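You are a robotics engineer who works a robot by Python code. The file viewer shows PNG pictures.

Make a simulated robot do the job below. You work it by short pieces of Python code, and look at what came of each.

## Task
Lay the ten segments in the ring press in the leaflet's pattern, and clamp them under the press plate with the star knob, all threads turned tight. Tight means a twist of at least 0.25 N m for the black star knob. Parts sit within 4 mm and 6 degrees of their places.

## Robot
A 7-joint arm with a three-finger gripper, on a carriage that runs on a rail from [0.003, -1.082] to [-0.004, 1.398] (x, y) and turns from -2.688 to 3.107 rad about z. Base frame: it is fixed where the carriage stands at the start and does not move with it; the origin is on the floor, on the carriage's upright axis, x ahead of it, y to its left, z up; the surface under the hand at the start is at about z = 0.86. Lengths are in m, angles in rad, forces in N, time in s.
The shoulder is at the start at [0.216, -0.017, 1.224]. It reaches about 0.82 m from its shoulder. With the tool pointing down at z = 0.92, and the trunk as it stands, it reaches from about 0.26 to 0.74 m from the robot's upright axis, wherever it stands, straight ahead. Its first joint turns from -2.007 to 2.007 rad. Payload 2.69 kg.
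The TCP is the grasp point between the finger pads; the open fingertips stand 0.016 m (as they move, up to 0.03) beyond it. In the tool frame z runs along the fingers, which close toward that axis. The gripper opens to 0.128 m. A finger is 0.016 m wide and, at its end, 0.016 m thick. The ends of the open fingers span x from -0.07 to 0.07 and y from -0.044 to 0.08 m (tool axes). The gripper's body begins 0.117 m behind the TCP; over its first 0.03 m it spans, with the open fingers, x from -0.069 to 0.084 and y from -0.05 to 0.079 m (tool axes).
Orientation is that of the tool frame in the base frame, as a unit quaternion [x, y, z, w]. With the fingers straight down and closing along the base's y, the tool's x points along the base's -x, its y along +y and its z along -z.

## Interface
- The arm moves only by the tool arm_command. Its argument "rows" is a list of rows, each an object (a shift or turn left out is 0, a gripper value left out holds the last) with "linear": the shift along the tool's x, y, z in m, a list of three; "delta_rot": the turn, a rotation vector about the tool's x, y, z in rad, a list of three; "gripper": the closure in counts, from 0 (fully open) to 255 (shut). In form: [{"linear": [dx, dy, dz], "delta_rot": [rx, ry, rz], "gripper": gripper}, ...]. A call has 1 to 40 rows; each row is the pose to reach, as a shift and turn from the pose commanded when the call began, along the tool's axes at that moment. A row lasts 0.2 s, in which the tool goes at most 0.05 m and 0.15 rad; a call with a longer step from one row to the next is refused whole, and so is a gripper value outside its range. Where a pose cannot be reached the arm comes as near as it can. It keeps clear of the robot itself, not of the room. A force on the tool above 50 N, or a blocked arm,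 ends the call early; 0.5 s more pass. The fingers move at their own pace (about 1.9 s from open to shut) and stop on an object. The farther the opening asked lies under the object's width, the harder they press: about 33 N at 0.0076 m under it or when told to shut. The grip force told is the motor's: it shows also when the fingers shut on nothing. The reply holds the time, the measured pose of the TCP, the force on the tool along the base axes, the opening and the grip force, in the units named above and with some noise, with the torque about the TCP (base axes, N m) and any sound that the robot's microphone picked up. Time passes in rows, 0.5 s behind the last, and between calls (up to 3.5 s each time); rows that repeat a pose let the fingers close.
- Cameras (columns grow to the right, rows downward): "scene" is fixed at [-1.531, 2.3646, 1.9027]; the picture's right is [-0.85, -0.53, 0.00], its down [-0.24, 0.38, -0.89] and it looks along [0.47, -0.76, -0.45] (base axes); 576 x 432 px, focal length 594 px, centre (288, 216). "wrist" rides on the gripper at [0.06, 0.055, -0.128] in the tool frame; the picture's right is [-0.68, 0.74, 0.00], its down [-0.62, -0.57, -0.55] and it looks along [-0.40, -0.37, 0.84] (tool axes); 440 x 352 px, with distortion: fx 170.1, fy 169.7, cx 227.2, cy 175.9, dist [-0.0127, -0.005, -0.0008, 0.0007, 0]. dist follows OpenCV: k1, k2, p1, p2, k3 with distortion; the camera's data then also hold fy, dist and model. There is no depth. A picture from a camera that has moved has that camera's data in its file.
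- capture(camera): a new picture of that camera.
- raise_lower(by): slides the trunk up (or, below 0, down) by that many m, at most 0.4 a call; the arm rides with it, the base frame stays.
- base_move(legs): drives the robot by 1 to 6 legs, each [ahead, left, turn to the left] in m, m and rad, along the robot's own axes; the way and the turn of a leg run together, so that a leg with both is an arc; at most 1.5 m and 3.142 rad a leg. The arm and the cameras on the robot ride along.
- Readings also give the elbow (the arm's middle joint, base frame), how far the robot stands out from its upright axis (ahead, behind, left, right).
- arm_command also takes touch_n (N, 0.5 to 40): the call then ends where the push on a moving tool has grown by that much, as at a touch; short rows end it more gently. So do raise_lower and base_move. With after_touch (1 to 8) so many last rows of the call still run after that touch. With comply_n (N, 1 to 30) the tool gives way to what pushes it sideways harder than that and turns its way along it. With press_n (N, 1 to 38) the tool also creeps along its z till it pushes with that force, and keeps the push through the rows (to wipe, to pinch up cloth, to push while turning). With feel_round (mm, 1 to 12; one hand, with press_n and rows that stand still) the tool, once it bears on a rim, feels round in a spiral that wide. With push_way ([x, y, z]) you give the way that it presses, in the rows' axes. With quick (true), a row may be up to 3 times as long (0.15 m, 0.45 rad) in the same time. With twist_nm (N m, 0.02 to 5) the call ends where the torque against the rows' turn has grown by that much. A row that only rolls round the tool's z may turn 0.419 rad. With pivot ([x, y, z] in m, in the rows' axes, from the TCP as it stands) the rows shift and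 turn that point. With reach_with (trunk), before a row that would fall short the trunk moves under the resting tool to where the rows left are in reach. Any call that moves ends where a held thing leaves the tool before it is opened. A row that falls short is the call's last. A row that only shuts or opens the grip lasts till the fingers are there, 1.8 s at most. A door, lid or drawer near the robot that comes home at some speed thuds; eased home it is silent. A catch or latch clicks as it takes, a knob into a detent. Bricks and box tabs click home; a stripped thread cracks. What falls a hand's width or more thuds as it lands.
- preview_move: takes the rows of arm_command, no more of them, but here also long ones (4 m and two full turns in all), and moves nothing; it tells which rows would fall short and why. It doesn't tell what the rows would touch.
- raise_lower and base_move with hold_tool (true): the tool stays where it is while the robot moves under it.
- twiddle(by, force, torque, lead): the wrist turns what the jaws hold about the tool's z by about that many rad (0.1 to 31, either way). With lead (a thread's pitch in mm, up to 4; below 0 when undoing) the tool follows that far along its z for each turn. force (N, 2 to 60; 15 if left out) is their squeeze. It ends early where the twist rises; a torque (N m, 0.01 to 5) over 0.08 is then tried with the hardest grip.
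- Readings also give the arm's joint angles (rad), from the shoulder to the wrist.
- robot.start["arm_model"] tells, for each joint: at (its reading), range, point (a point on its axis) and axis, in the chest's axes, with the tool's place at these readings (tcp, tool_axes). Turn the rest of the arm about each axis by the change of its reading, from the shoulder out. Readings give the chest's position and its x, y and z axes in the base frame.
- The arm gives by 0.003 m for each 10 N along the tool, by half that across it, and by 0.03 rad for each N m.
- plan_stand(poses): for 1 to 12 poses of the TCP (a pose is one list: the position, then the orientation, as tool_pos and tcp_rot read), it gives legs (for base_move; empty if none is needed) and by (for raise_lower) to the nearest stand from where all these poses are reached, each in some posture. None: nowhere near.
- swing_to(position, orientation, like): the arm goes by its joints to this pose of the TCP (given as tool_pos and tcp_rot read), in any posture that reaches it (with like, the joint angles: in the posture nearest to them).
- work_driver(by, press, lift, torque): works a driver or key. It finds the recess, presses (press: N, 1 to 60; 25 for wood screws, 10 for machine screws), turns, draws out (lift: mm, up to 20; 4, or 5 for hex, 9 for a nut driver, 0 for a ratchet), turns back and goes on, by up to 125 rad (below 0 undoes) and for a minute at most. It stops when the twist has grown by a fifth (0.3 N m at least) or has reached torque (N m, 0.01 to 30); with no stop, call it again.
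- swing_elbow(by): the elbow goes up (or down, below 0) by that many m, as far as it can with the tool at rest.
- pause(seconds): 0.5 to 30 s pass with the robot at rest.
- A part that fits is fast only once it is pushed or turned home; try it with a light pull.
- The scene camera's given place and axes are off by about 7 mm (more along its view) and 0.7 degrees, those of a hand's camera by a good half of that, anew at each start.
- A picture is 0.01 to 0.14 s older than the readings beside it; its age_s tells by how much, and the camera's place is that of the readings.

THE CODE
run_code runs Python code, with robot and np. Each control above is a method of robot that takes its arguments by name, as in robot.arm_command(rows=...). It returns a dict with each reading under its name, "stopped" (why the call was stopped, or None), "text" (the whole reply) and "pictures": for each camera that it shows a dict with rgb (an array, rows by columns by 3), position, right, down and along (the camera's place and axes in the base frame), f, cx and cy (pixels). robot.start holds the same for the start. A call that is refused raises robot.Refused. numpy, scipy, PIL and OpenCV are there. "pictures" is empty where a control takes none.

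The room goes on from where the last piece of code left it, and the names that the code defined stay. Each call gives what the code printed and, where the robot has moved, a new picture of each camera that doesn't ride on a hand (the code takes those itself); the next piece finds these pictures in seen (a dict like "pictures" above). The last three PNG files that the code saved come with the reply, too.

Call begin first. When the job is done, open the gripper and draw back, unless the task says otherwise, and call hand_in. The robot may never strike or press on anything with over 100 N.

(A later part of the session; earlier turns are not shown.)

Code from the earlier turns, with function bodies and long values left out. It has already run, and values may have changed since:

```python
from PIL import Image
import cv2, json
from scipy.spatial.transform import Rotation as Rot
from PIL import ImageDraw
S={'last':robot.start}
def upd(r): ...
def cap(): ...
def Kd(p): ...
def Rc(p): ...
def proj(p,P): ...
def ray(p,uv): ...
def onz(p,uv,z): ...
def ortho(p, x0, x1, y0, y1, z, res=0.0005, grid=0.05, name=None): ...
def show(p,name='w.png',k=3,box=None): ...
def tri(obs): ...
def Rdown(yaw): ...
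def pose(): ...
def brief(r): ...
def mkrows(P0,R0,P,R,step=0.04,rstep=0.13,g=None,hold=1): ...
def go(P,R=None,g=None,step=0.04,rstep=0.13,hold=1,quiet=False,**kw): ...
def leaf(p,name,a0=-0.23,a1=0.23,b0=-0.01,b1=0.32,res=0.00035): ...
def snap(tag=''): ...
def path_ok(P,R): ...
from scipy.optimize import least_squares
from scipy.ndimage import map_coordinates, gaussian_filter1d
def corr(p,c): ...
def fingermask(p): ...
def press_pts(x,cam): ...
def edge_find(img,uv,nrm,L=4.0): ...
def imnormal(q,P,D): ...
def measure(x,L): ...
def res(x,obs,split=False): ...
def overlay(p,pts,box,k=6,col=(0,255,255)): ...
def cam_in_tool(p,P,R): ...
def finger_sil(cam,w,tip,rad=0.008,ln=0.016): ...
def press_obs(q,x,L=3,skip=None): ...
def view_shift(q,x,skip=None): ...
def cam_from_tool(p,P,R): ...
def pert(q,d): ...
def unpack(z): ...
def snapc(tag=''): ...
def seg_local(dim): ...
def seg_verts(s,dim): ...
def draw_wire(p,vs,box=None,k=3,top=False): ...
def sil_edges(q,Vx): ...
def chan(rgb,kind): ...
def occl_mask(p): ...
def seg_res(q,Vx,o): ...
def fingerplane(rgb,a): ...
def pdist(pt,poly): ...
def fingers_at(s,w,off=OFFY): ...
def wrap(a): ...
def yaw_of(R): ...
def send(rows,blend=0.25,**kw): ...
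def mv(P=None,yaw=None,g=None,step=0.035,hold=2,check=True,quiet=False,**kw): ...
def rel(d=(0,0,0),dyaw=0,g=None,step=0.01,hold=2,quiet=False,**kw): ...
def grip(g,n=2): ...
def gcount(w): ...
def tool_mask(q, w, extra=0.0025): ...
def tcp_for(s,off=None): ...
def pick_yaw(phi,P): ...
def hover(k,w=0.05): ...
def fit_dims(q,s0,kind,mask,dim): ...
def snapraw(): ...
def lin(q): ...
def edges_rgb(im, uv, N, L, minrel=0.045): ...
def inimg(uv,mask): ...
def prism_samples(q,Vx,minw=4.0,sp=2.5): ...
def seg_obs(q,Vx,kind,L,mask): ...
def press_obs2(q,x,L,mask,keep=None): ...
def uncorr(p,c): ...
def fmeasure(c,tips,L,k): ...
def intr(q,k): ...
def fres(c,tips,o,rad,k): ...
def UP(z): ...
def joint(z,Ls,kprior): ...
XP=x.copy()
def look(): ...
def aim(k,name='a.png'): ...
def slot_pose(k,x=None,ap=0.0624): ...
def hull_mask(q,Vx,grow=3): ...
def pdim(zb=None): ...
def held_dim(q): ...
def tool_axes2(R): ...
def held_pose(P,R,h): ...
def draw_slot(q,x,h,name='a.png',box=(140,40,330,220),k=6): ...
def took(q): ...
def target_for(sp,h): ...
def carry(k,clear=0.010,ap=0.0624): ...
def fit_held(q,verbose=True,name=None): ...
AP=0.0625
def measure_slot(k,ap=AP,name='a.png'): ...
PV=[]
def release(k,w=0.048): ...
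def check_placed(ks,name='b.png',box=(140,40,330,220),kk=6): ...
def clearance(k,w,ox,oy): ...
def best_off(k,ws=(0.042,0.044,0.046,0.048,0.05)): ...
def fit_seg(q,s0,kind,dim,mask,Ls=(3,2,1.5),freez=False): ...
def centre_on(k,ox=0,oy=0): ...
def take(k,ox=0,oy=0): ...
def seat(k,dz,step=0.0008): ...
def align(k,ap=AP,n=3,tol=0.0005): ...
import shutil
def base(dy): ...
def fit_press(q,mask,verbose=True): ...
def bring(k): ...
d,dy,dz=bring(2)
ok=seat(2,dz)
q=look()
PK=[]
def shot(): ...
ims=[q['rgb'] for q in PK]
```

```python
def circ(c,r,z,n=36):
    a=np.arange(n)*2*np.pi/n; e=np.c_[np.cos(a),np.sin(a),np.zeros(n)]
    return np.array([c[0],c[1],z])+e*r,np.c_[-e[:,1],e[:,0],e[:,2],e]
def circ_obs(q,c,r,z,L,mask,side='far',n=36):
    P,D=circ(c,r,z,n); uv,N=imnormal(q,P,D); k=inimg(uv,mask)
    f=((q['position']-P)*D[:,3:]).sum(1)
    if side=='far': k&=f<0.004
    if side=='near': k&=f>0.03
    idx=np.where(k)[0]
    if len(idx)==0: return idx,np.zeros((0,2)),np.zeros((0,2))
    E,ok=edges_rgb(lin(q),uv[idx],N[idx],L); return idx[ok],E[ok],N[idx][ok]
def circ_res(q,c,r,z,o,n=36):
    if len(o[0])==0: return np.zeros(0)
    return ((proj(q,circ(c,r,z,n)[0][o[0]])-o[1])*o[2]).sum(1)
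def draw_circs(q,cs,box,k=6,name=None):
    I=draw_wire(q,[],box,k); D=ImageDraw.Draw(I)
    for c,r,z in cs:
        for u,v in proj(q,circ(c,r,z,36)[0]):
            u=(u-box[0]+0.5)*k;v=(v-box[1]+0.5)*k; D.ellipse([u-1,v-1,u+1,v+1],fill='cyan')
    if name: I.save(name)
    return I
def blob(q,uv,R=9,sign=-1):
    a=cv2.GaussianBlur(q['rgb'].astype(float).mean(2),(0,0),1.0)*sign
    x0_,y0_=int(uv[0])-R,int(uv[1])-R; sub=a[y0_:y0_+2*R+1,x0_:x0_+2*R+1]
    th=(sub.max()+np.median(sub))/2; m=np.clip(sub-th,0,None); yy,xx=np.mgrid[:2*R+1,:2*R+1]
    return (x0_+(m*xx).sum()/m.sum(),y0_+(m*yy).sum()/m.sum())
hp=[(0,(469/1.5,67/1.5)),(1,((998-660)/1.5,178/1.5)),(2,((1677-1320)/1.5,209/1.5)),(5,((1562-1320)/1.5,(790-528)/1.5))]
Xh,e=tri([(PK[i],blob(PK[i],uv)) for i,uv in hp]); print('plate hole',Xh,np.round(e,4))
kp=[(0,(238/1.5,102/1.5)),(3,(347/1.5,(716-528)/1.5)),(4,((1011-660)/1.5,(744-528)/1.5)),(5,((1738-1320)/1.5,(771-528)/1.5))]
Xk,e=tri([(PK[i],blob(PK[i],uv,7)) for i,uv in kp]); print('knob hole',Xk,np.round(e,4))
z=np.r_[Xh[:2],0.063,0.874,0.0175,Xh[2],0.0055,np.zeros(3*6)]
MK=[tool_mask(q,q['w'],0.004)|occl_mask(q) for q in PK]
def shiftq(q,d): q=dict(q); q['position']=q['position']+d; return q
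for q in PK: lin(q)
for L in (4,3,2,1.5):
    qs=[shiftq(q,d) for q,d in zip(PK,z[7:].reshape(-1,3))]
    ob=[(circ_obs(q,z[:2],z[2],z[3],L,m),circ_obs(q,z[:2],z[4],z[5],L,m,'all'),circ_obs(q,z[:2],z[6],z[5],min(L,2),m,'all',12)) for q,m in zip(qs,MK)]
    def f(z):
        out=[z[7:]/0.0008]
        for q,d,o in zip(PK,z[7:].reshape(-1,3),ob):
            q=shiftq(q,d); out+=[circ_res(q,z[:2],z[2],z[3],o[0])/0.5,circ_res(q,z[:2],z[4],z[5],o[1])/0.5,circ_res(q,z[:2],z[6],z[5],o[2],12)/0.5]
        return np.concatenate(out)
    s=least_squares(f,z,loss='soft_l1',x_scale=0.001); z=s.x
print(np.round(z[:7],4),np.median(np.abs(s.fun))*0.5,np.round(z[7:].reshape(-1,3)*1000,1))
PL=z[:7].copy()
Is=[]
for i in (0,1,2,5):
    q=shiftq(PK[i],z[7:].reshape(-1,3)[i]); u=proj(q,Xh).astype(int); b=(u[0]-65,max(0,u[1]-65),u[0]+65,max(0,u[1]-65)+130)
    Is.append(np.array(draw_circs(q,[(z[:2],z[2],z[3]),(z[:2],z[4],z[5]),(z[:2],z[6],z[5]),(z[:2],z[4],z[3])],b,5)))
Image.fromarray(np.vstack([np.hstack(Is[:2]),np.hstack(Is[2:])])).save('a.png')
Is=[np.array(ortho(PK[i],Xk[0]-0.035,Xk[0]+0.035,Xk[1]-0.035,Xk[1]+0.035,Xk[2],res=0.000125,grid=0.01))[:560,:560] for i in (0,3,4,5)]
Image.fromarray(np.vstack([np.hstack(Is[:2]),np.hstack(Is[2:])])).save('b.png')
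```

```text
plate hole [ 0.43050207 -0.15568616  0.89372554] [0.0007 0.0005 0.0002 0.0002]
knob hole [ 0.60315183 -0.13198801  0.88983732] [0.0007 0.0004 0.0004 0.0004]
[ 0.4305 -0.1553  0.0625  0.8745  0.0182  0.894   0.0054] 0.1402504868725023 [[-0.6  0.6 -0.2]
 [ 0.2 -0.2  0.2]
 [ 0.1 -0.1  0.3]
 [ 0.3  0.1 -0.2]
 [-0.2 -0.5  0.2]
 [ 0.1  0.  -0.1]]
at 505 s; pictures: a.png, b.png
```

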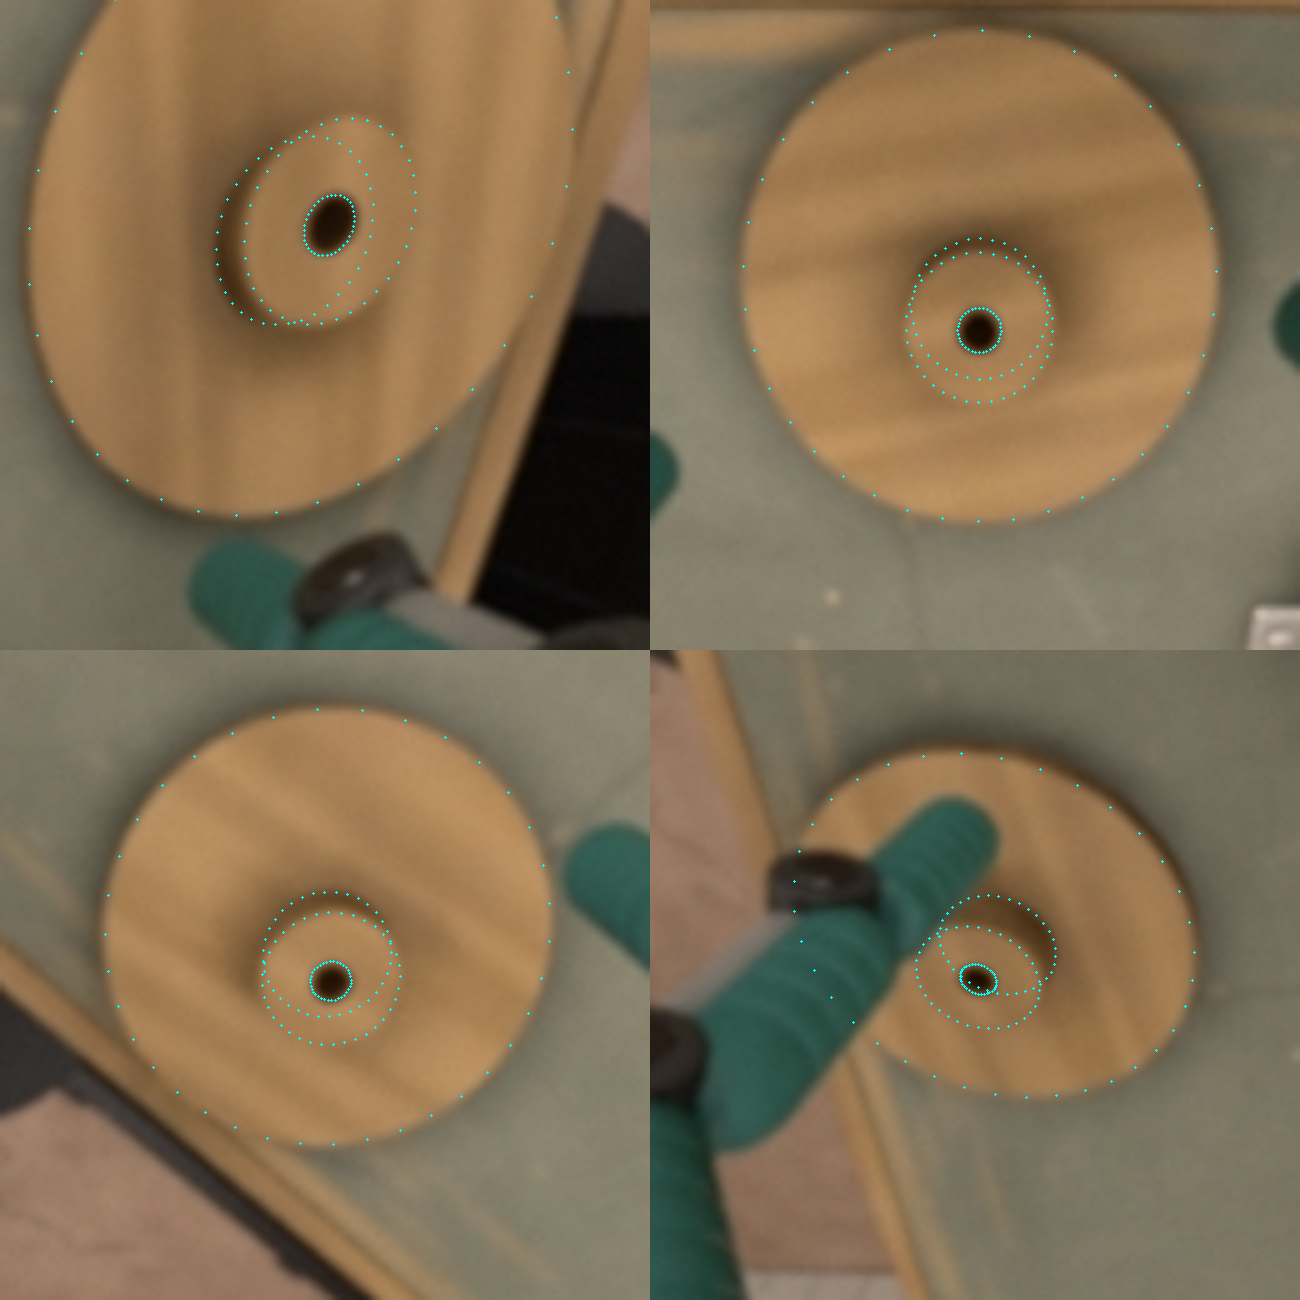

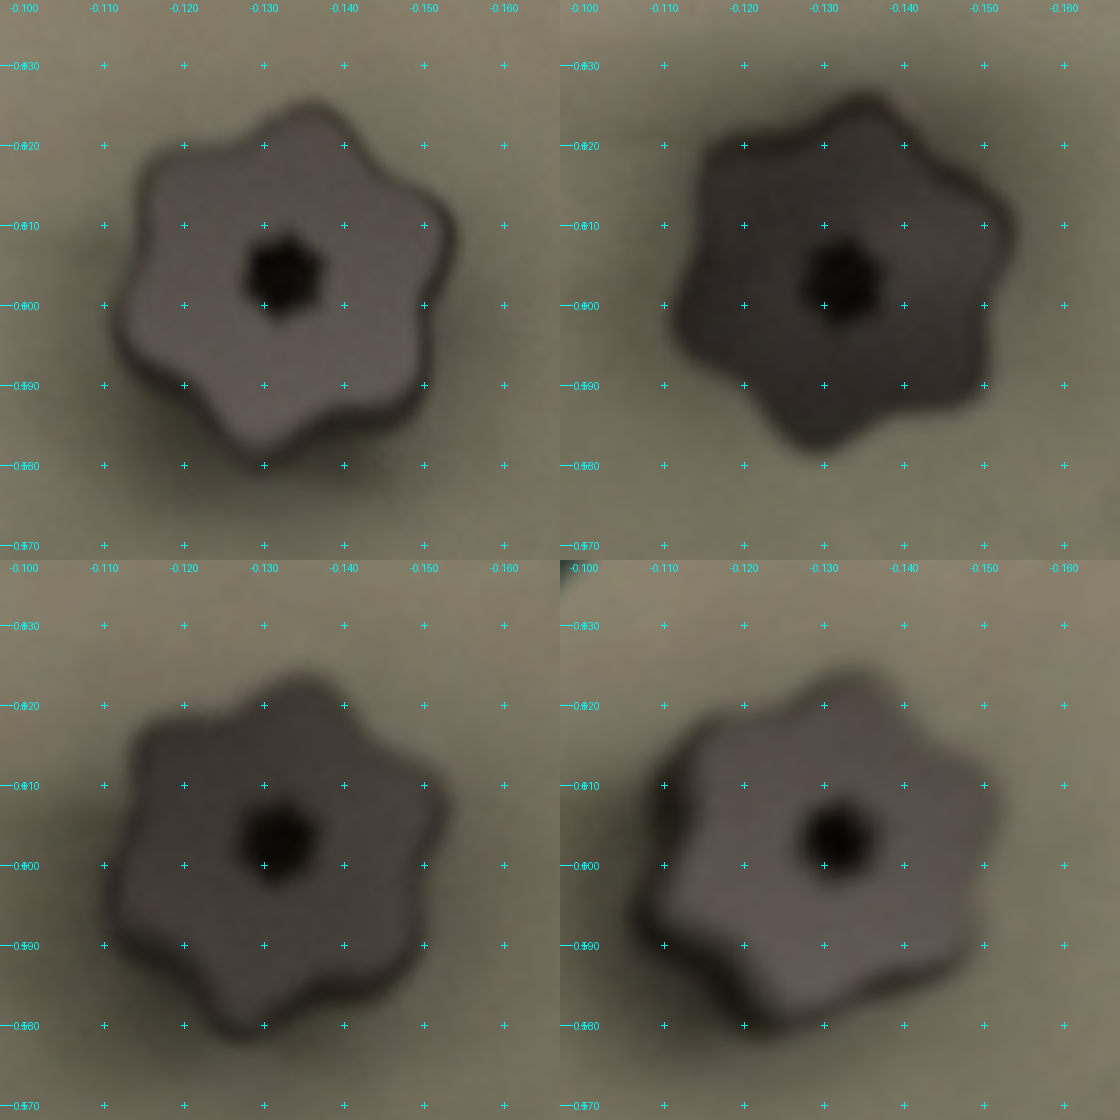

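```python
use=[(q_,m_,x_) for q_,m_,x_ in PV[:60]]
z=np.array([0.0,0.0,0.0655,0.0042])
for L in (3,2,1.5):
    ob=[circ_obs(q_,x_[:2]+z[:2],z[3],x_[3]+z[2],L,m_&False,'far',16) for q_,m_,x_ in use]
    s=least_squares(lambda z:np.concatenate([circ_res(q_,x_[:2]+z[:2],z[3],x_[3]+z[2],o,16)/0.5 for (q_,m_,x_),o in zip(use,ob)]+[[(z[3]-0.0042)/0.0005]]),z,loss='soft_l1',x_scale=0.001); z=s.x
print(np.round(z*1000,2),np.median(np.abs(s.fun))*0.5); ROD=z.copy()
Is=[]
for i in (0,8,14,20,28,36):
    q_,m_,x_=use[i]; u=proj(q_,np.r_[x_[:2],x_[3]+z[2]]).astype(int)
    Is.append(np.array(draw_circs(q_,[(x_[:2]+z[:2],z[3],x_[3]+z[2]),(x_[:2]+z[:2],z[3],x_[3]+0.005)],(u[0]-36,u[1]-34,u[0]+14,u[1]+16),9)))
Image.fromarray(np.vstack([np.hstack(Is[:3]),np.hstack(Is[3:])])).save('b.png')
mv([0.53,-0.10,1.01],0.3,g=gcount(0.05),quiet=True,hold=0)
mv([XP[0],XP[1],1.01],0.3,quiet=True,hold=0)
mv([XP[0],XP[1],0.993],0.3,hold=5)
q=look(); x=fit_press(q,tool_mask(q,q['w'],0.003))
draw_circs(q,[(x[:2]+z[:2],z[3],x[3]+z[2])],(130,30,330,200),6,'a.png')
```

```text
[-0.15 -0.16 68.16  4.06] 0.264852161057177
mv [0.5411, 0.0613, 0.9935] yaw 0.300 F [0.1, -0.6, 0.3] w 0.0502 0.0 j [-0.538, 0.527, 0.552, 1.969, -0.187, 0.724, -0.471] None
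press d(mm,mrad) [ 1.24 -0.37 -2.43  0.15] 23 22 0.18
at 510 s; pictures: scene, b.png, a.png
```

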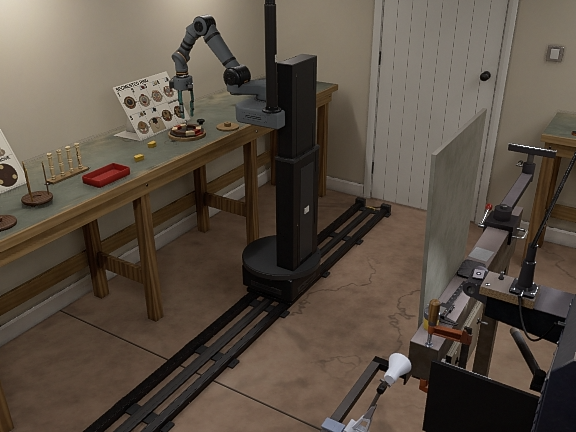

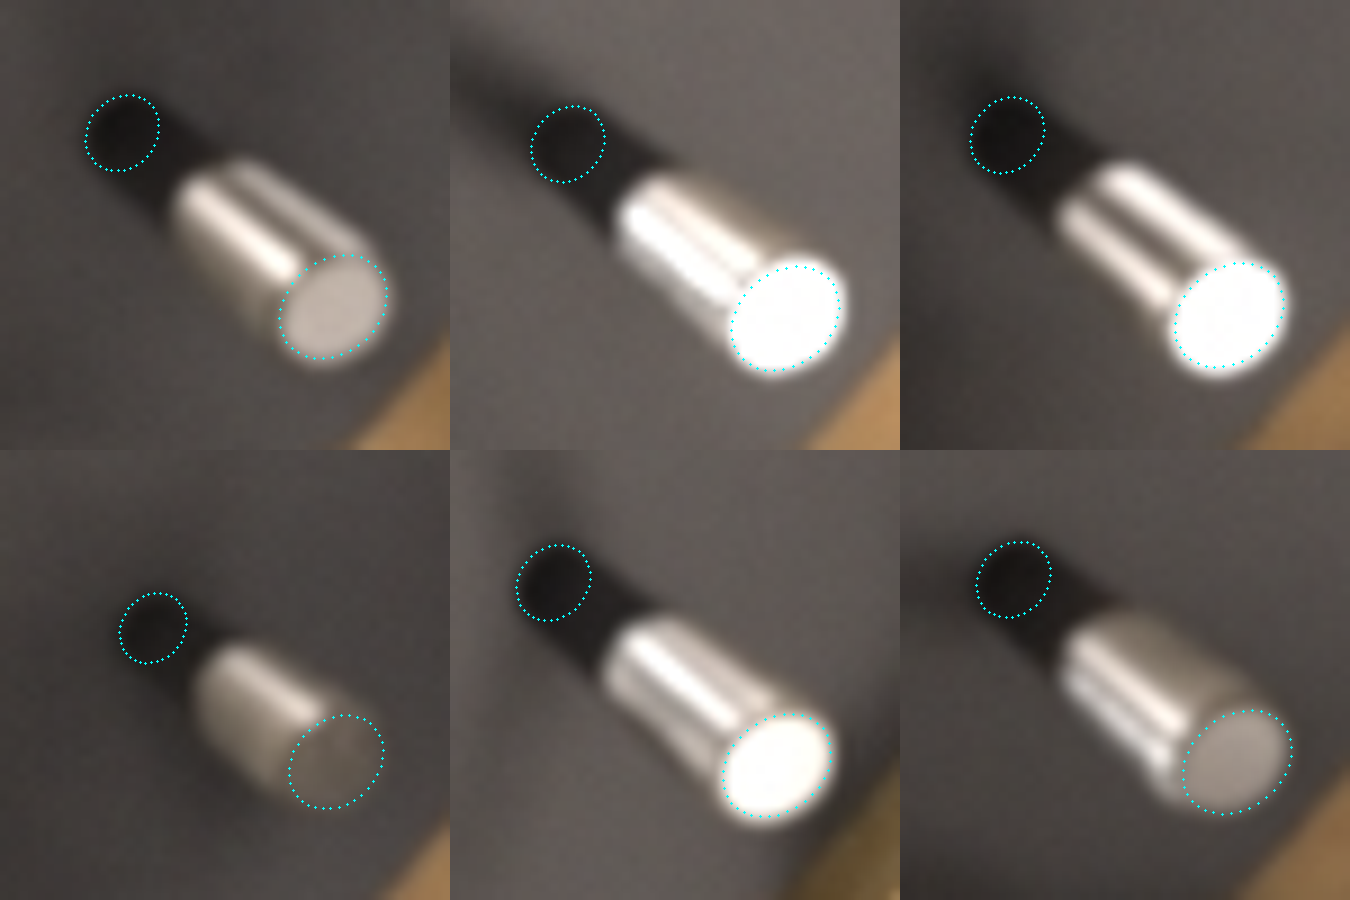

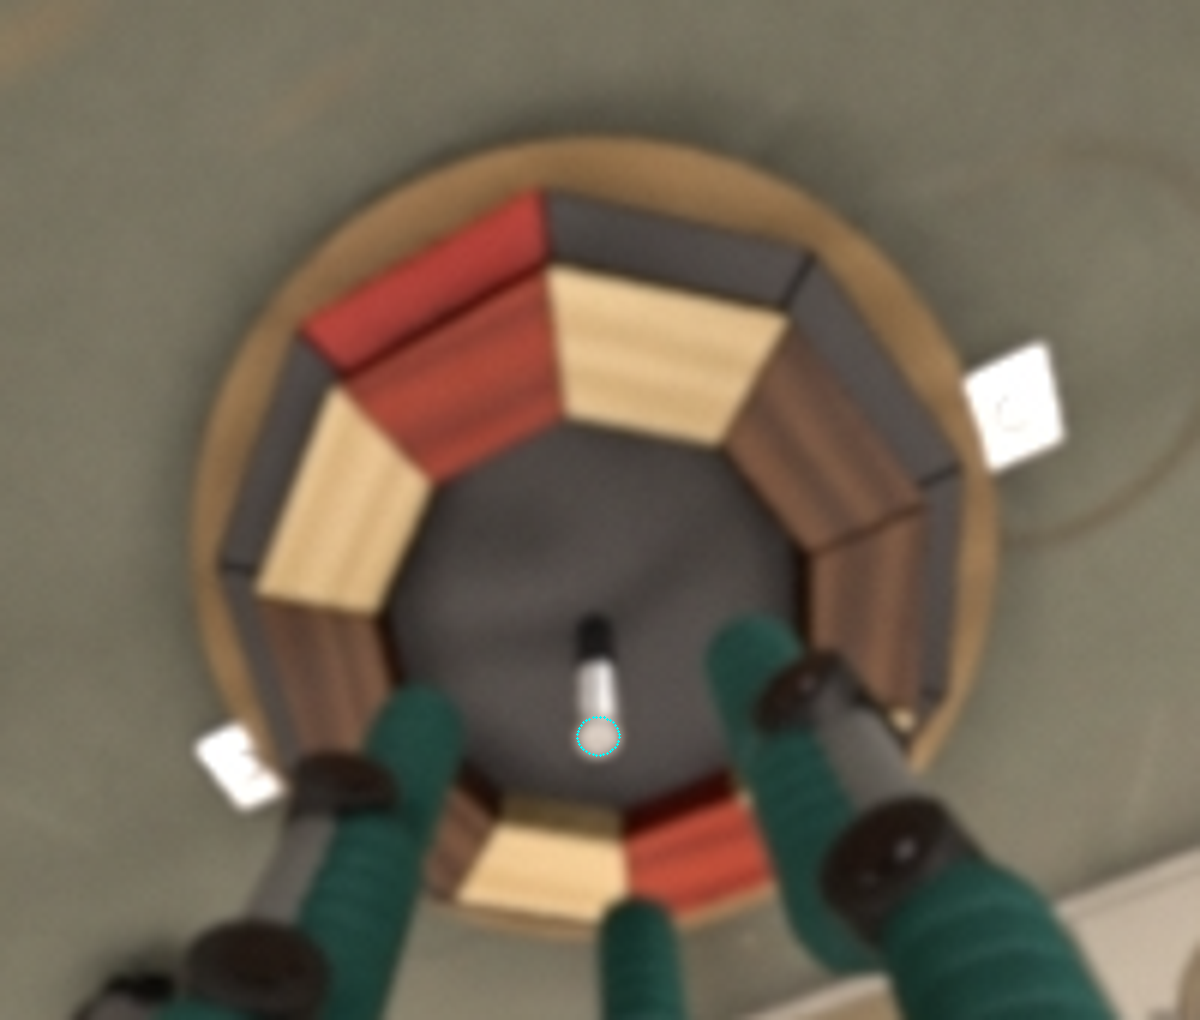

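```python
REF=[(q,x)]
for yw in (-1.27,-2.84,-1.27,0.3,1.87,0.3):
    P0,R0=S['cmd']; rel([0,0,0],yw-S['yaw'],quiet=True,hold=5)
    q=look(); x=fit_press(q,tool_mask(q,q['w'],0.003)); REF.append((q,x)); print('   ',S['last']['tool_pos'],np.round(q['raw']['position']-q['position'],4))
A=[];b=[]
for q,x in REF:
    ex,ey=tool_axes2(q['tool'][1]); A+=[[1,0,ex[0],ey[0]],[0,1,ex[1],ey[1]]]; b+=list(x[:2])
sol=np.linalg.lstsq(np.array(A),np.array(b),rcond=None)[0]; print(sol, np.round((np.array(A)@sol-b)*1000,2))
```

```text
press d(mm,mrad) [ 0.97 -1.76 -2.18 -1.91] 22 25 0.1
    [0.54, 0.0621, 0.9938] [-0.0023  0.0003  0.0026]
press d(mm,mrad) [ 1.12 -1.69 -1.33 -0.13] 20 22 0.1
    [0.54, 0.0616, 0.9944] [-0.0015  0.0011  0.0004]
press d(mm,mrad) [ 0.72 -0.91 -1.86  2.35] 22 25 0.11
    [0.5399, 0.0615, 0.9946] [-0.0016  0.0003  0.0009]
press d(mm,mrad) [ 0.92 -0.83 -1.76  1.28] 22 22 0.17
    [0.5399, 0.0615, 0.9948] [-0.0016  0.0016  0.0011]
press d(mm,mrad) [ 0.2  -1.83 -1.59 -1.42] 20 25 0.2
    [0.5396, 0.0621, 0.993] [-0.0006  0.0017  0.0015]
press d(mm,mrad) [ 1.27 -1.79 -1.63 -0.68] 21 22 0.18
    [0.5391, 0.0618, 0.9929] [-0.0007  0.0005  0.0018]
[ 5.40450076e-01  5.96095063e-02 -8.99156788e-05  2.87861445e-04] [-0.37 -0.73  0.21  0.36 -0.24 -0.01  0.46 -0.48 -0.04 -0.27  0.37  0.43
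 -0.39  0.69]
at 536 s; pictures: scene
```

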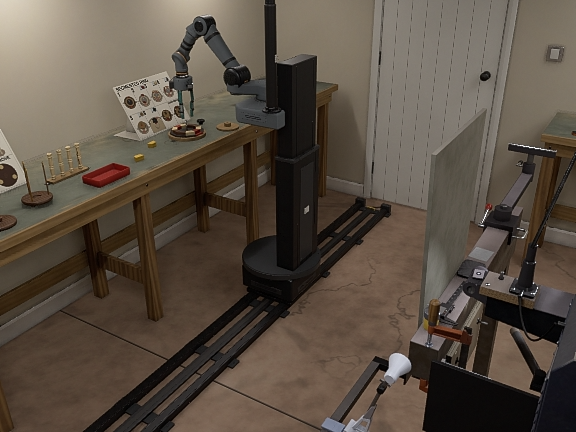

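```python
def fit_plate(q,c0,dz0,zs=0.001,name='a.png',hub=True):
    m=tool_mask(q,q['w'],0.002); z=np.r_[c0,dz0]
    for L in (3,2,1.5):
        ob=(circ_obs(q,z[:2],PL[2],PL[3]+z[2],L,m,'far',72),circ_obs(q,z[:2],PL[4],PL[5]+z[2],L,m,'all'),circ_obs(q,z[:2],PL[6],PL[5]+z[2],L,m,'all',16))
        def f(z): return np.r_[circ_res(q,z[:2],PL[2],PL[3]+z[2],ob[0],72)/0.5,circ_res(q,z[:2],PL[4],PL[5]+z[2],ob[1])/0.7,circ_res(q,z[:2],PL[6],PL[5]+z[2],ob[2],16)/0.5,(z[2]-dz0)/zs]
        s=least_squares(f,z,loss='soft_l1',x_scale=0.001); z=s.x
    print('plate rel. to tool (mm)',np.round((z[:2]-q['tool'][0][:2])*1000,2),'dz',round((z[2]-dz0)*1000,2),[len(o[0]) for o in ob],round(np.median(np.abs(s.fun))*0.5,2))
    if name: draw_circs(q,[(z[:2],PL[2],PL[3]+z[2]),(z[:2],PL[4],PL[5]+z[2]),(z[:2],PL[6],PL[5]+z[2])],(130,50,330,240),6,name)
    return z
mv([XP[0],XP[1],1.01],quiet=True,hold=0)
mv([PL[0],PL[1],1.0],0.3,g=gcount(0.054),quiet=True,hold=0)
mv([PL[0],PL[1],0.93],0.3,hold=4)
q=look(); zp=fit_plate(q,PL[:2],0)
rel([*(zp[:2]-S['cmd'][0][:2]),0],hold=2,quiet=True)
r=rel([0,0,0.9035+zp[2]-S['cmd'][0][2]],step=0.003,touch_n=3,hold=3)
q=look(); zp=fit_plate(q,zp[:2],0)
```

```text
mv [0.4304, -0.1567, 0.9296] yaw 0.300 F [0.5, -0.2, -1.0] w 0.0541 0.0 j [-0.209, 0.86, 0.611, 2.346, -0.058, 0.215, -0.995] None
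plate rel. to tool (mm) [-0.12  0.97] dz 0.42 [29, 30, 16] 0.11
rel [0.4294, -0.1544, 0.9035] F [-0.23, -0.26, -0.27] T [0.0, 0.0, 0.01] w 0.0541 0.1 None
plate rel. to tool (mm) [-0.02 -0.62] dz 1.26 [28, 32, 16] 0.14
at 544 s; pictures: scene, a.png
```

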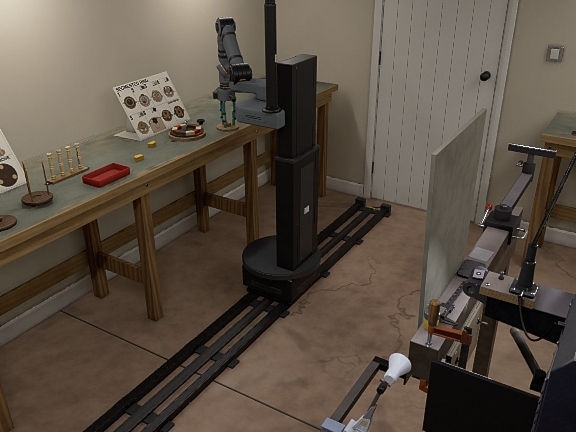

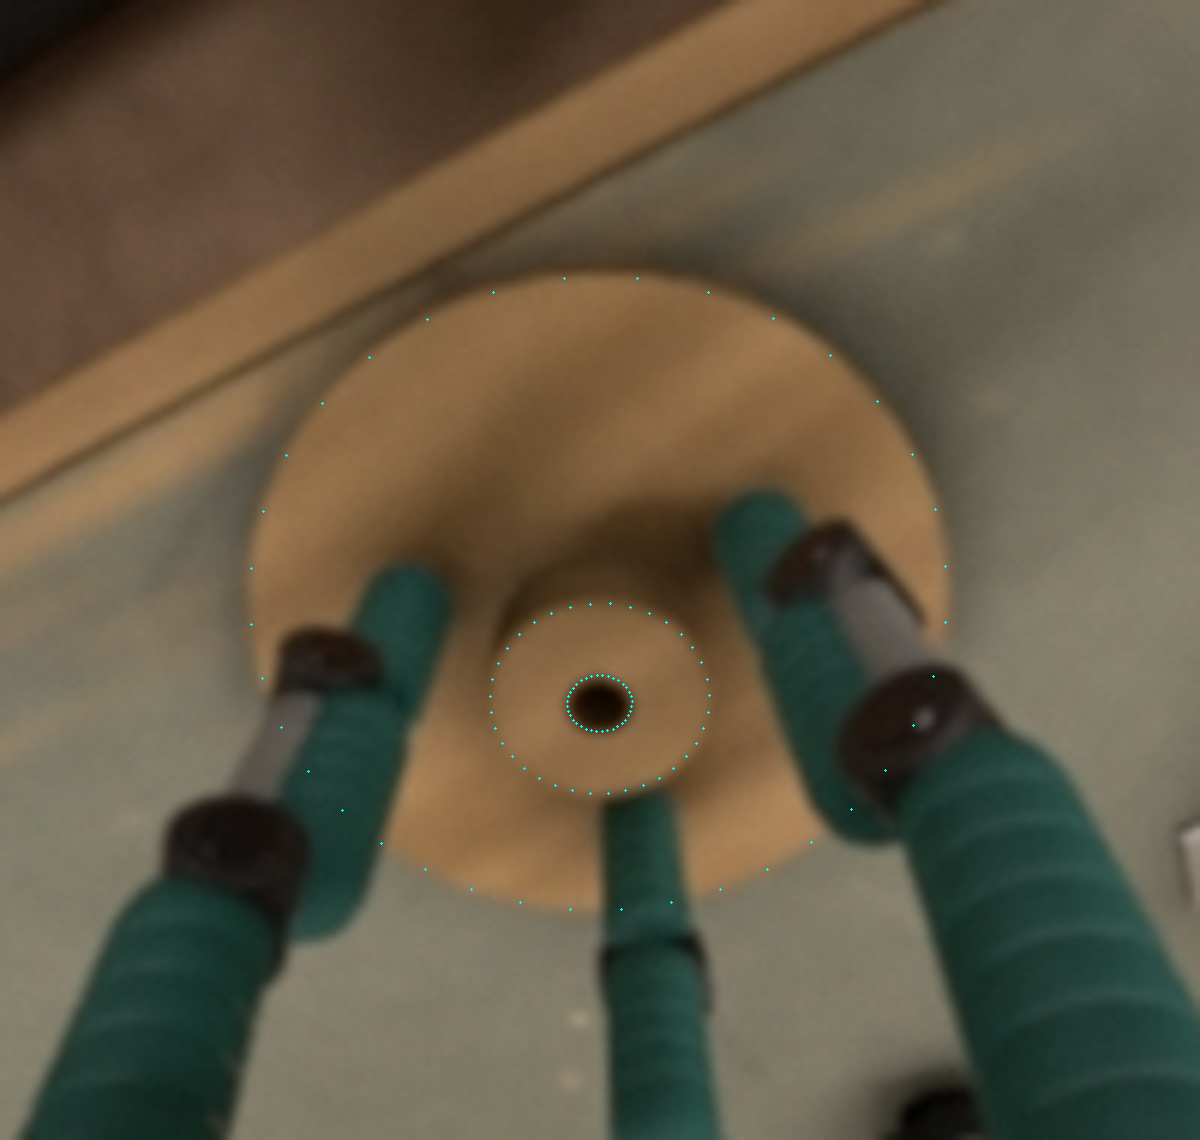

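```python
r=grip(178,2); print(r['grip_width'],r['finger_force'])
r=grip(200,3); print(r['grip_width'],r['finger_force'],r['wrist_force'])
zpick=S['cmd'][0][2]; PDROP=zpick-(0.864+zp[2])
q=look(); zp=fit_plate(q,S['cmd'][0][:2],zp[2],name=None)
rel([0,0,0.02],step=0.004,hold=3)
mv([*S['cmd'][0][:2],1.015],hold=4,step=0.02)
q=look(); zph=fit_plate(q,S['cmd'][0][:2],zp[2]+S['cmd'][0][2]-zpick); print(PDROP)
```

```text
0.0385 0.0
0.0372 29.8 [0.4, 0.3, 0.3]
plate rel. to tool (mm) [ 0.22 -0.17] dz 0.19 [26, 12, 16] 0.13
rel [0.4303, -0.1543, 0.9245] F [-0.02, -0.32, -1.16] T [0.0, -0.04, -0.06] w 0.0372 29.6 None
mv [0.4317, -0.1538, 1.0142] yaw 0.300 F [0.3, -0.4, -0.9] w 0.0372 30.0 j [-0.157, 0.778, 0.305, 2.325, -0.154, 0.592, -1.068] None
plate rel. to tool (mm) [ 0.44 -0.21] dz -0.06 [26, 11, 16] 0.19
0.03866285195174901
at 550 s; pictures: scene, a.png
```

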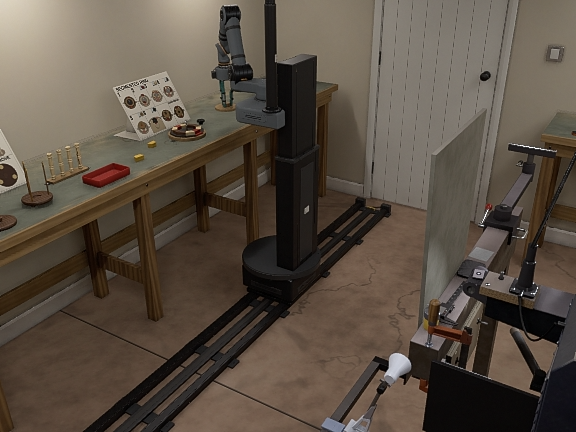

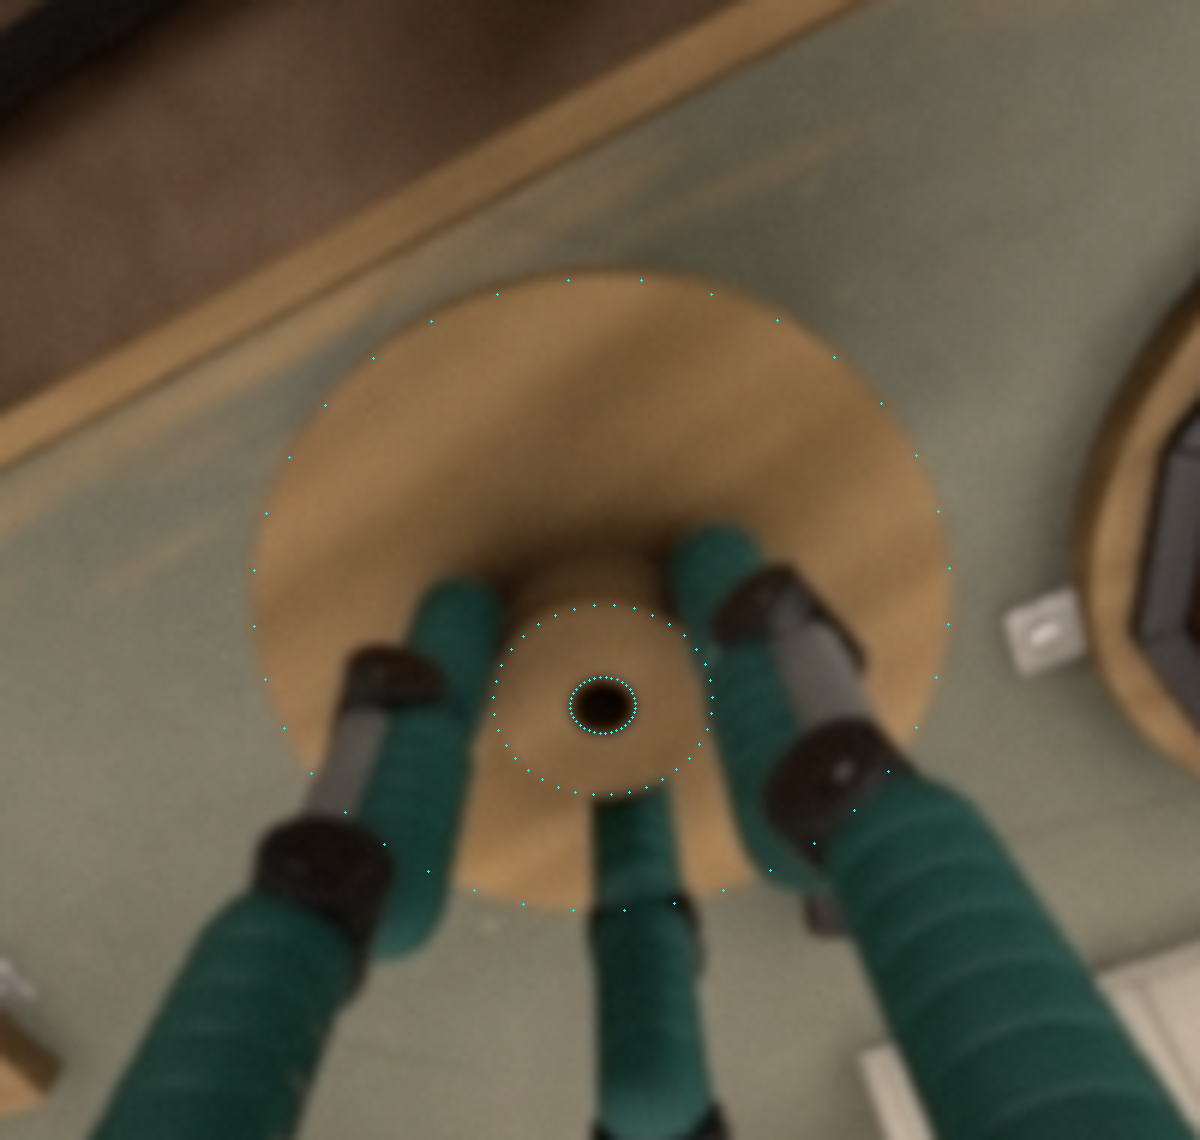

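```python
mv([0.5403,0.060,1.015],0.3,hold=0,quiet=True,step=0.025)
mv([0.5403,0.060,0.995],0.3,hold=5,step=0.005,touch_n=3)
def plate_mask(q):
    P=q['tool'][0]; zb=P[2]-PDROP
    return hull_mask(q,np.r_[circ(P[:2],0.063,zb)[0],circ(P[:2],0.063,zb+0.01)[0]],3)|tool_mask(q,0.05,0.004)|tool_mask(q,0.037,0.004)
qref,xref=REF[-1]
def photo_align(q,qref,xref,mask,maskref):
    # surface points of the press (and its tabs), matched by their brightness pattern
    g=np.arange(-0.135,0.135,0.0012); X,Y=np.meshgrid(g,g); X=X.ravel();Y=Y.ravel()
    a=np.arctan2(Y,X)-xref[2]; rr=np.hypot(X,Y); ap=rr*np.cos((a+np.pi/10)%(np.pi/5)-np.pi/10)
    Z=np.where(ap<0.076,0.024,np.where(ap<0.090,0.007,np.where(rr<0.104,0.0,-0.017)))
    k=(ap>0.046)&((rr<0.104)|((np.abs(X)<0.017)&(np.abs(Y)<0.13)))
    L_=np.c_[X,Y,Z][k]; c=np.r_[xref[:2],xref[3]]
    u0=proj(qref,L_+c); k=inimg(u0,maskref)&inimg(proj(q,L_+c),mask); L_=L_[k]; u0=u0[k]
    def hp(q):
        a=np.log(q['rgb'].astype(np.float32)+15); return cv2.GaussianBlur(a,(0,0),0.8)-cv2.GaussianBlur(a,(0,0),2.5)
    A,B=hp(qref),hp(q)
    sm=lambda im,u:np.stack([map_coordinates(im[...,i],[u[:,1],u[:,0]],order=1) for i in range(3)],1)
    t=sm(A,u0)
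    def f(d):
        Rz=Rot.from_euler('z',d[3]); return np.r_[(sm(B,proj(q,Rz.apply(L_)+c+d[:3]))-t).ravel()/0.03]
    s=least_squares(f,np.zeros(4),loss='soft_l1',x_scale=[.001,.001,.001,.01],diff_step=None,jac=lambda d:np.stack([(f(d+e)-f(d-e))/(2*e.sum()) for e in np.diag([2e-4,2e-4,2e-4,2e-3])],1))
    return c+s.x[:3],s.x[3],len(L_),np.sqrt((s.fun**2).mean())*0.03
def plate_offset(name='a.png'):
    q=look(); m=plate_mask(q); mr=plate_mask(qref)
    c,th,n,e=photo_align(q,qref,xref,m,mr)
    x1=fit_press(q,m,False); x0_=fit_press(qref,mr,False)
    P=q['tool'][0]
    print('photo: rod-tool',np.round((c[:2]-P[:2])*1000,2),'floor',round(c[2],4),round(th,4),n,round(e,3),'| edges',np.round((x1[:2]-P[:2])*1000,2),'ref bias',np.round((x0_[:2]-xref[:2])*1000,2))
    draw_slot(q,np.r_[c[:2],xref[2]+th,xref[3:]+np.r_[c[2]-xref[3],c[2]-xref[3],0,c[2]-xref[3],np.zeros(8)]],None,name,(130,30,330,220))
    return c-np.r_[P[:2],0],q
c,q=plate_offset()
```

```text
mv [0.5407, 0.0604, 0.9956] yaw 0.300 F [0.3, 0.0, -0.9] w 0.0372 29.8 j [-0.525, 0.511, 0.545, 1.976, -0.183, 0.716, -0.468] None
photo: rod-tool [-0.44 -0.13] floor 0.8815 -0.0007 7673 0.015 | edges [-0.28 -0.19] ref bias [ 0.24 -0.01]
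at 555 s; pictures: scene, a.png
```

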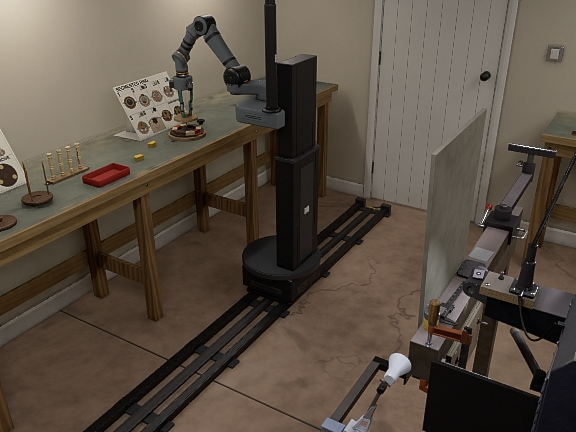

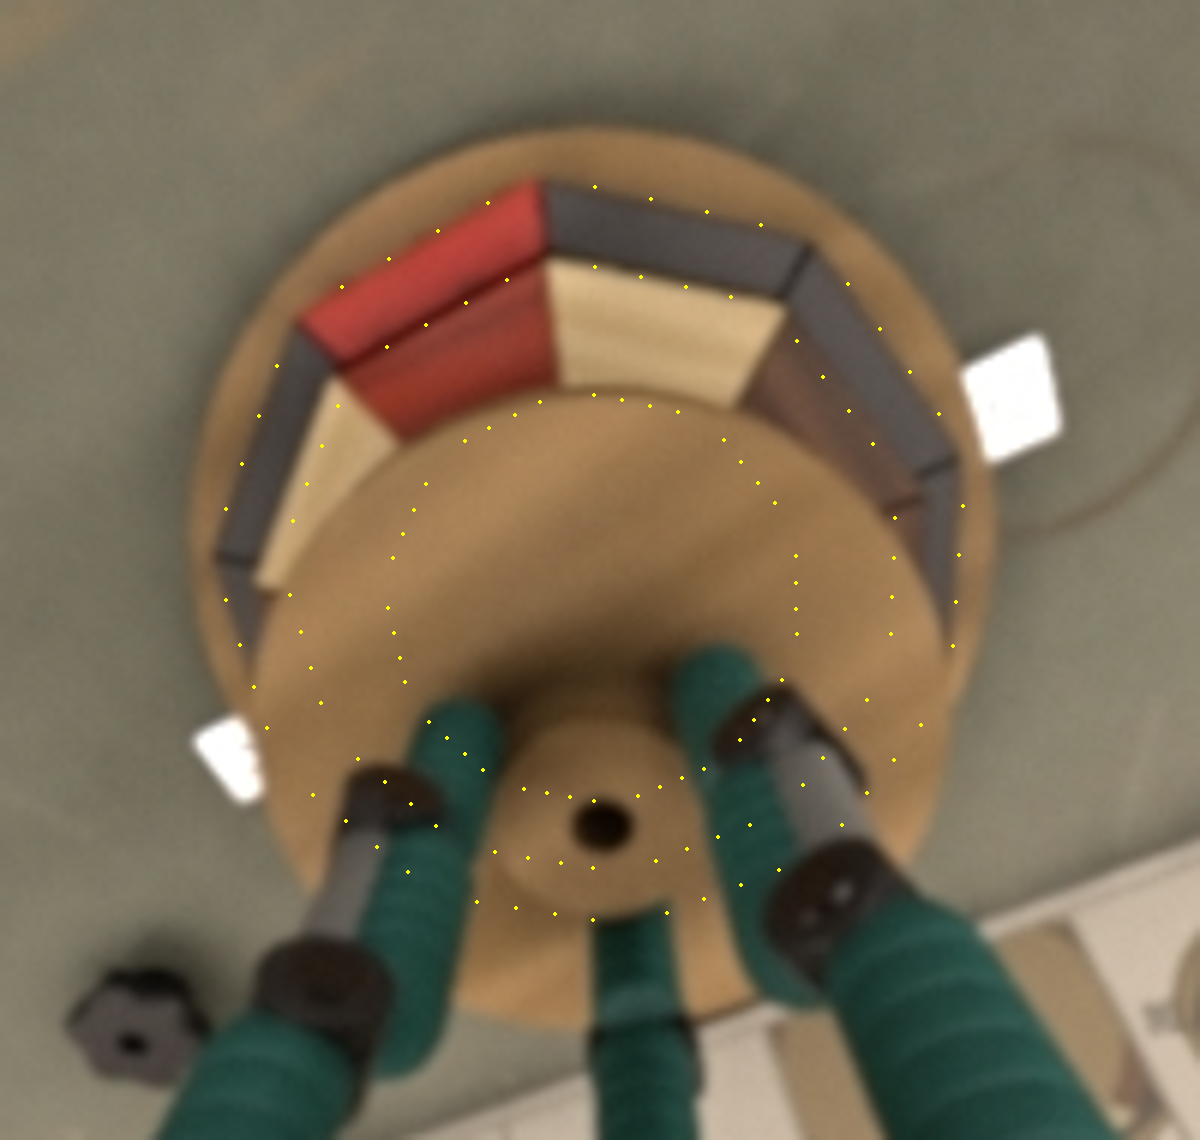

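```python
rel([-0.0005,0,0],hold=3,quiet=True)
r=rel([0,0,-0.016],step=0.001,touch_n=4,hold=3)
c,q=plate_offset()
if not r['stopped']:
    r=rel([0,0,-0.028],step=0.002,touch_n=4,hold=3)
    c,q=plate_offset()
    if not r['stopped']:
        r=rel([0,0,-0.012],step=0.0008,touch_n=5,hold=3)
        c,q=plate_offset(); print('plate bottom above floor',S['cmd'][0][2]-PDROP-c[2])
```

```text
rel [0.5407, 0.0596, 0.979] F [-0.18, 0.04, -1.0] T [-0.03, 0.01, 0.02] w 0.0372 29.9 None
photo: rod-tool [-0.11 -0.28] floor 0.8813 -0.0003 7681 0.017 | edges [ 0.04 -0.41] ref bias [ 0.24 -0.01]
rel [0.5398, 0.0612, 0.9507] F [-0.27, 0.44, -1.2] T [0.04, 0.01, 0.02] w 0.0372 30.4 None
photo: rod-tool [ 0.6  -0.51] floor 0.8812 -0.0001 7541 0.025 | edges [ 0.7  -0.63] ref bias [ 0.24 -0.01]
  resync stopped in row 13: the force on the tool changed by as much as was asked; the commanded pose now lies on the row's line, as far along as the tool got 0.0065 0.003
rel [0.5403, 0.0601, 0.9456] F [0.0, -0.1, 0.4] T [-0.03, 0.09, -0.03] w 0.0372 29.8 stopped in row 13: the force on the tool changed by as much as was asked; the commanded pose now lies on the row's line, as far along as the tool got
photo: rod-tool [ 0.43 -0.31] floor 0.8823 -0.0011 7542 0.029 | edges [ 0.81 -0.6 ] ref bias [ 0.24 -0.01]
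plate bottom above floor 0.024644454779857217
at 567 s; pictures: scene, a.png
```

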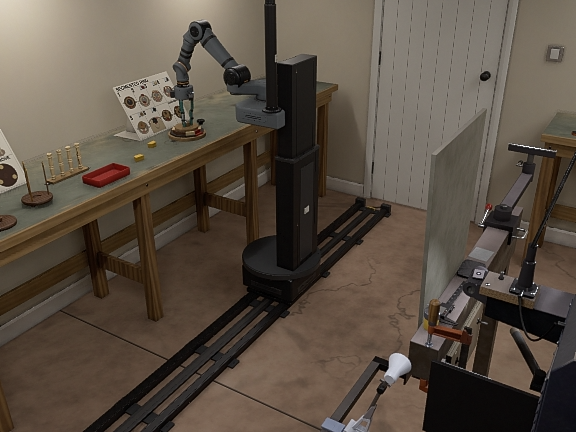

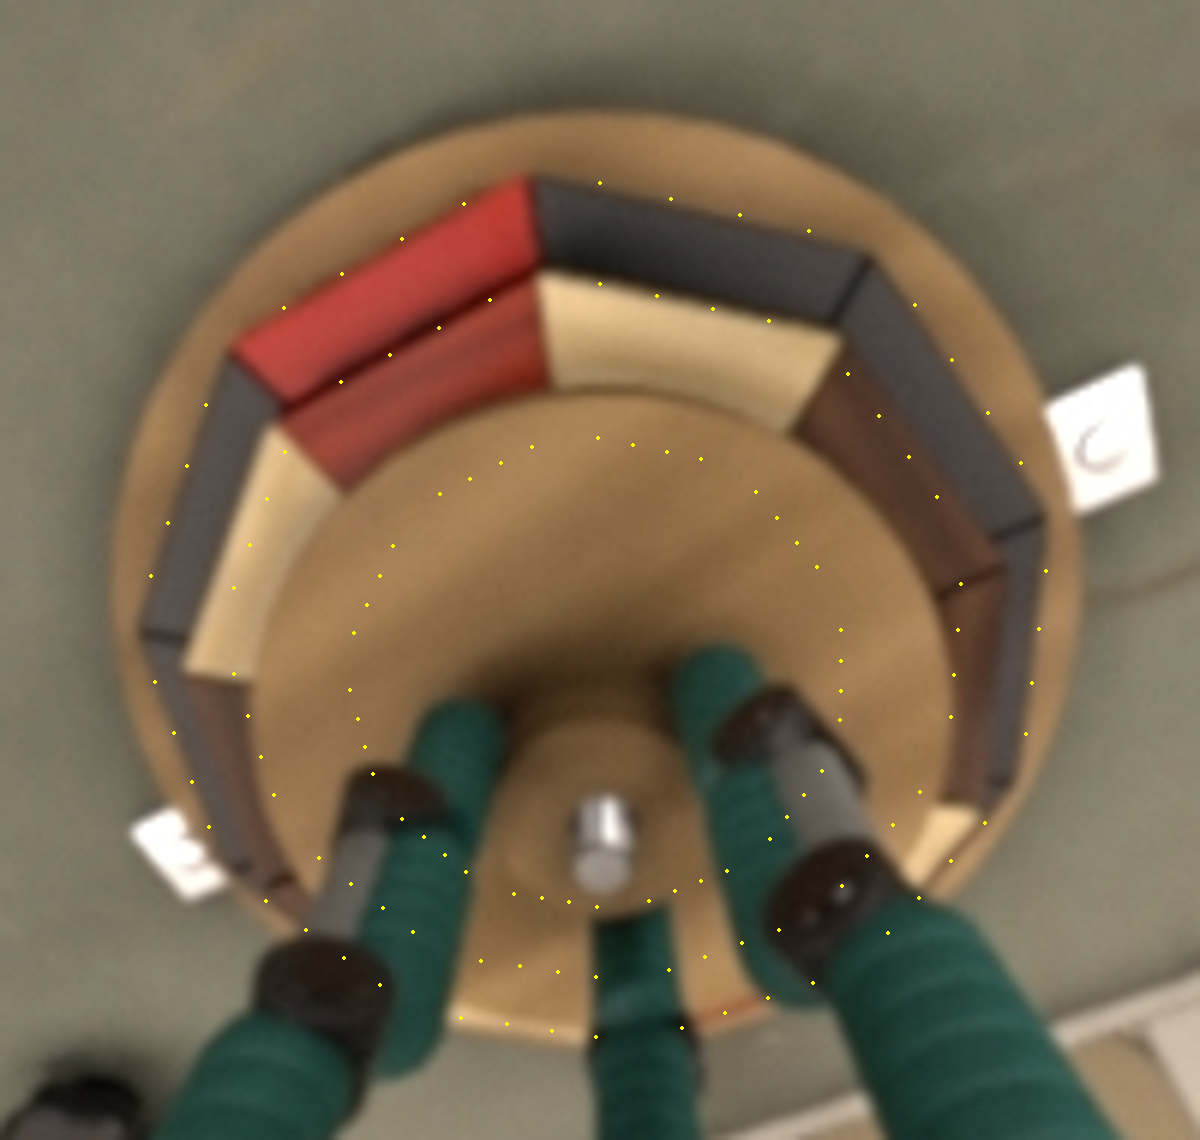

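```python
grip(gcount(0.054),3)
rel([0,0,0.045],step=0.008,hold=2,quiet=True)
mv([0.5403,0.060,0.989],2.5,hold=5)
def fit_rod(q,x,name=None):
    m=tool_mask(q,q['w'],0.002); zt=x[3]+ROD[2]; c=x[:2].copy()
    for L in (2.5,1.5):
        o=circ_obs(q,c,0.0041,zt,L,m,'all',24)
        s=least_squares(lambda c:circ_res(q,c,0.0041,zt,o,24)/0.5,c,loss='soft_l1',x_scale=0.001); c=s.x
    if name: draw_circs(q,[(c,0.0041,zt),(c,0.018,x[3]+0.054),(c,0.0625,x[3]+0.034)],(130,30,330,220),6,name)
    return c
def with_plate_mask(q,x=None):
    x=XP if x is None else x
    return hull_mask(q,np.r_[circ(x[:2],0.064,x[3]+0.023)[0],circ(x[:2],0.064,x[3]+0.034)[0]],3)
q=look(); x=fit_press(q,tool_mask(q,q['w'],0.003)|with_plate_mask(q)); c=fit_rod(q,x,'a.png')
zp=fit_plate(q,x[:2],x[3]+0.024-0.8645,name=None)
print('press',np.round((x[:2]-q['tool'][0][:2])*1000,2),'rod',np.round((c-q['tool'][0][:2])*1000,2))
qref,xref=q,x.copy(); cref=c.copy()
```

```text
mv [0.5393, 0.0623, 0.9887] yaw 2.500 F [-0.8, -0.1, -0.3] w 0.0545 0.0 j [-0.176, -0.002, 0.534, 2.042, -0.176, 0.661, -2.482] None
press d(mm,mrad) [ 1.07 -1.25 -0.95 -1.79] 20 13 0.12
plate rel. to tool (mm) [ 0.28 -0.9 ] dz 2.07 [32, 31, 3] 0.15
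press [ 0.6  -0.82] rod [ 0.52 -0.73]
at 574 s; pictures: scene, a.png
```

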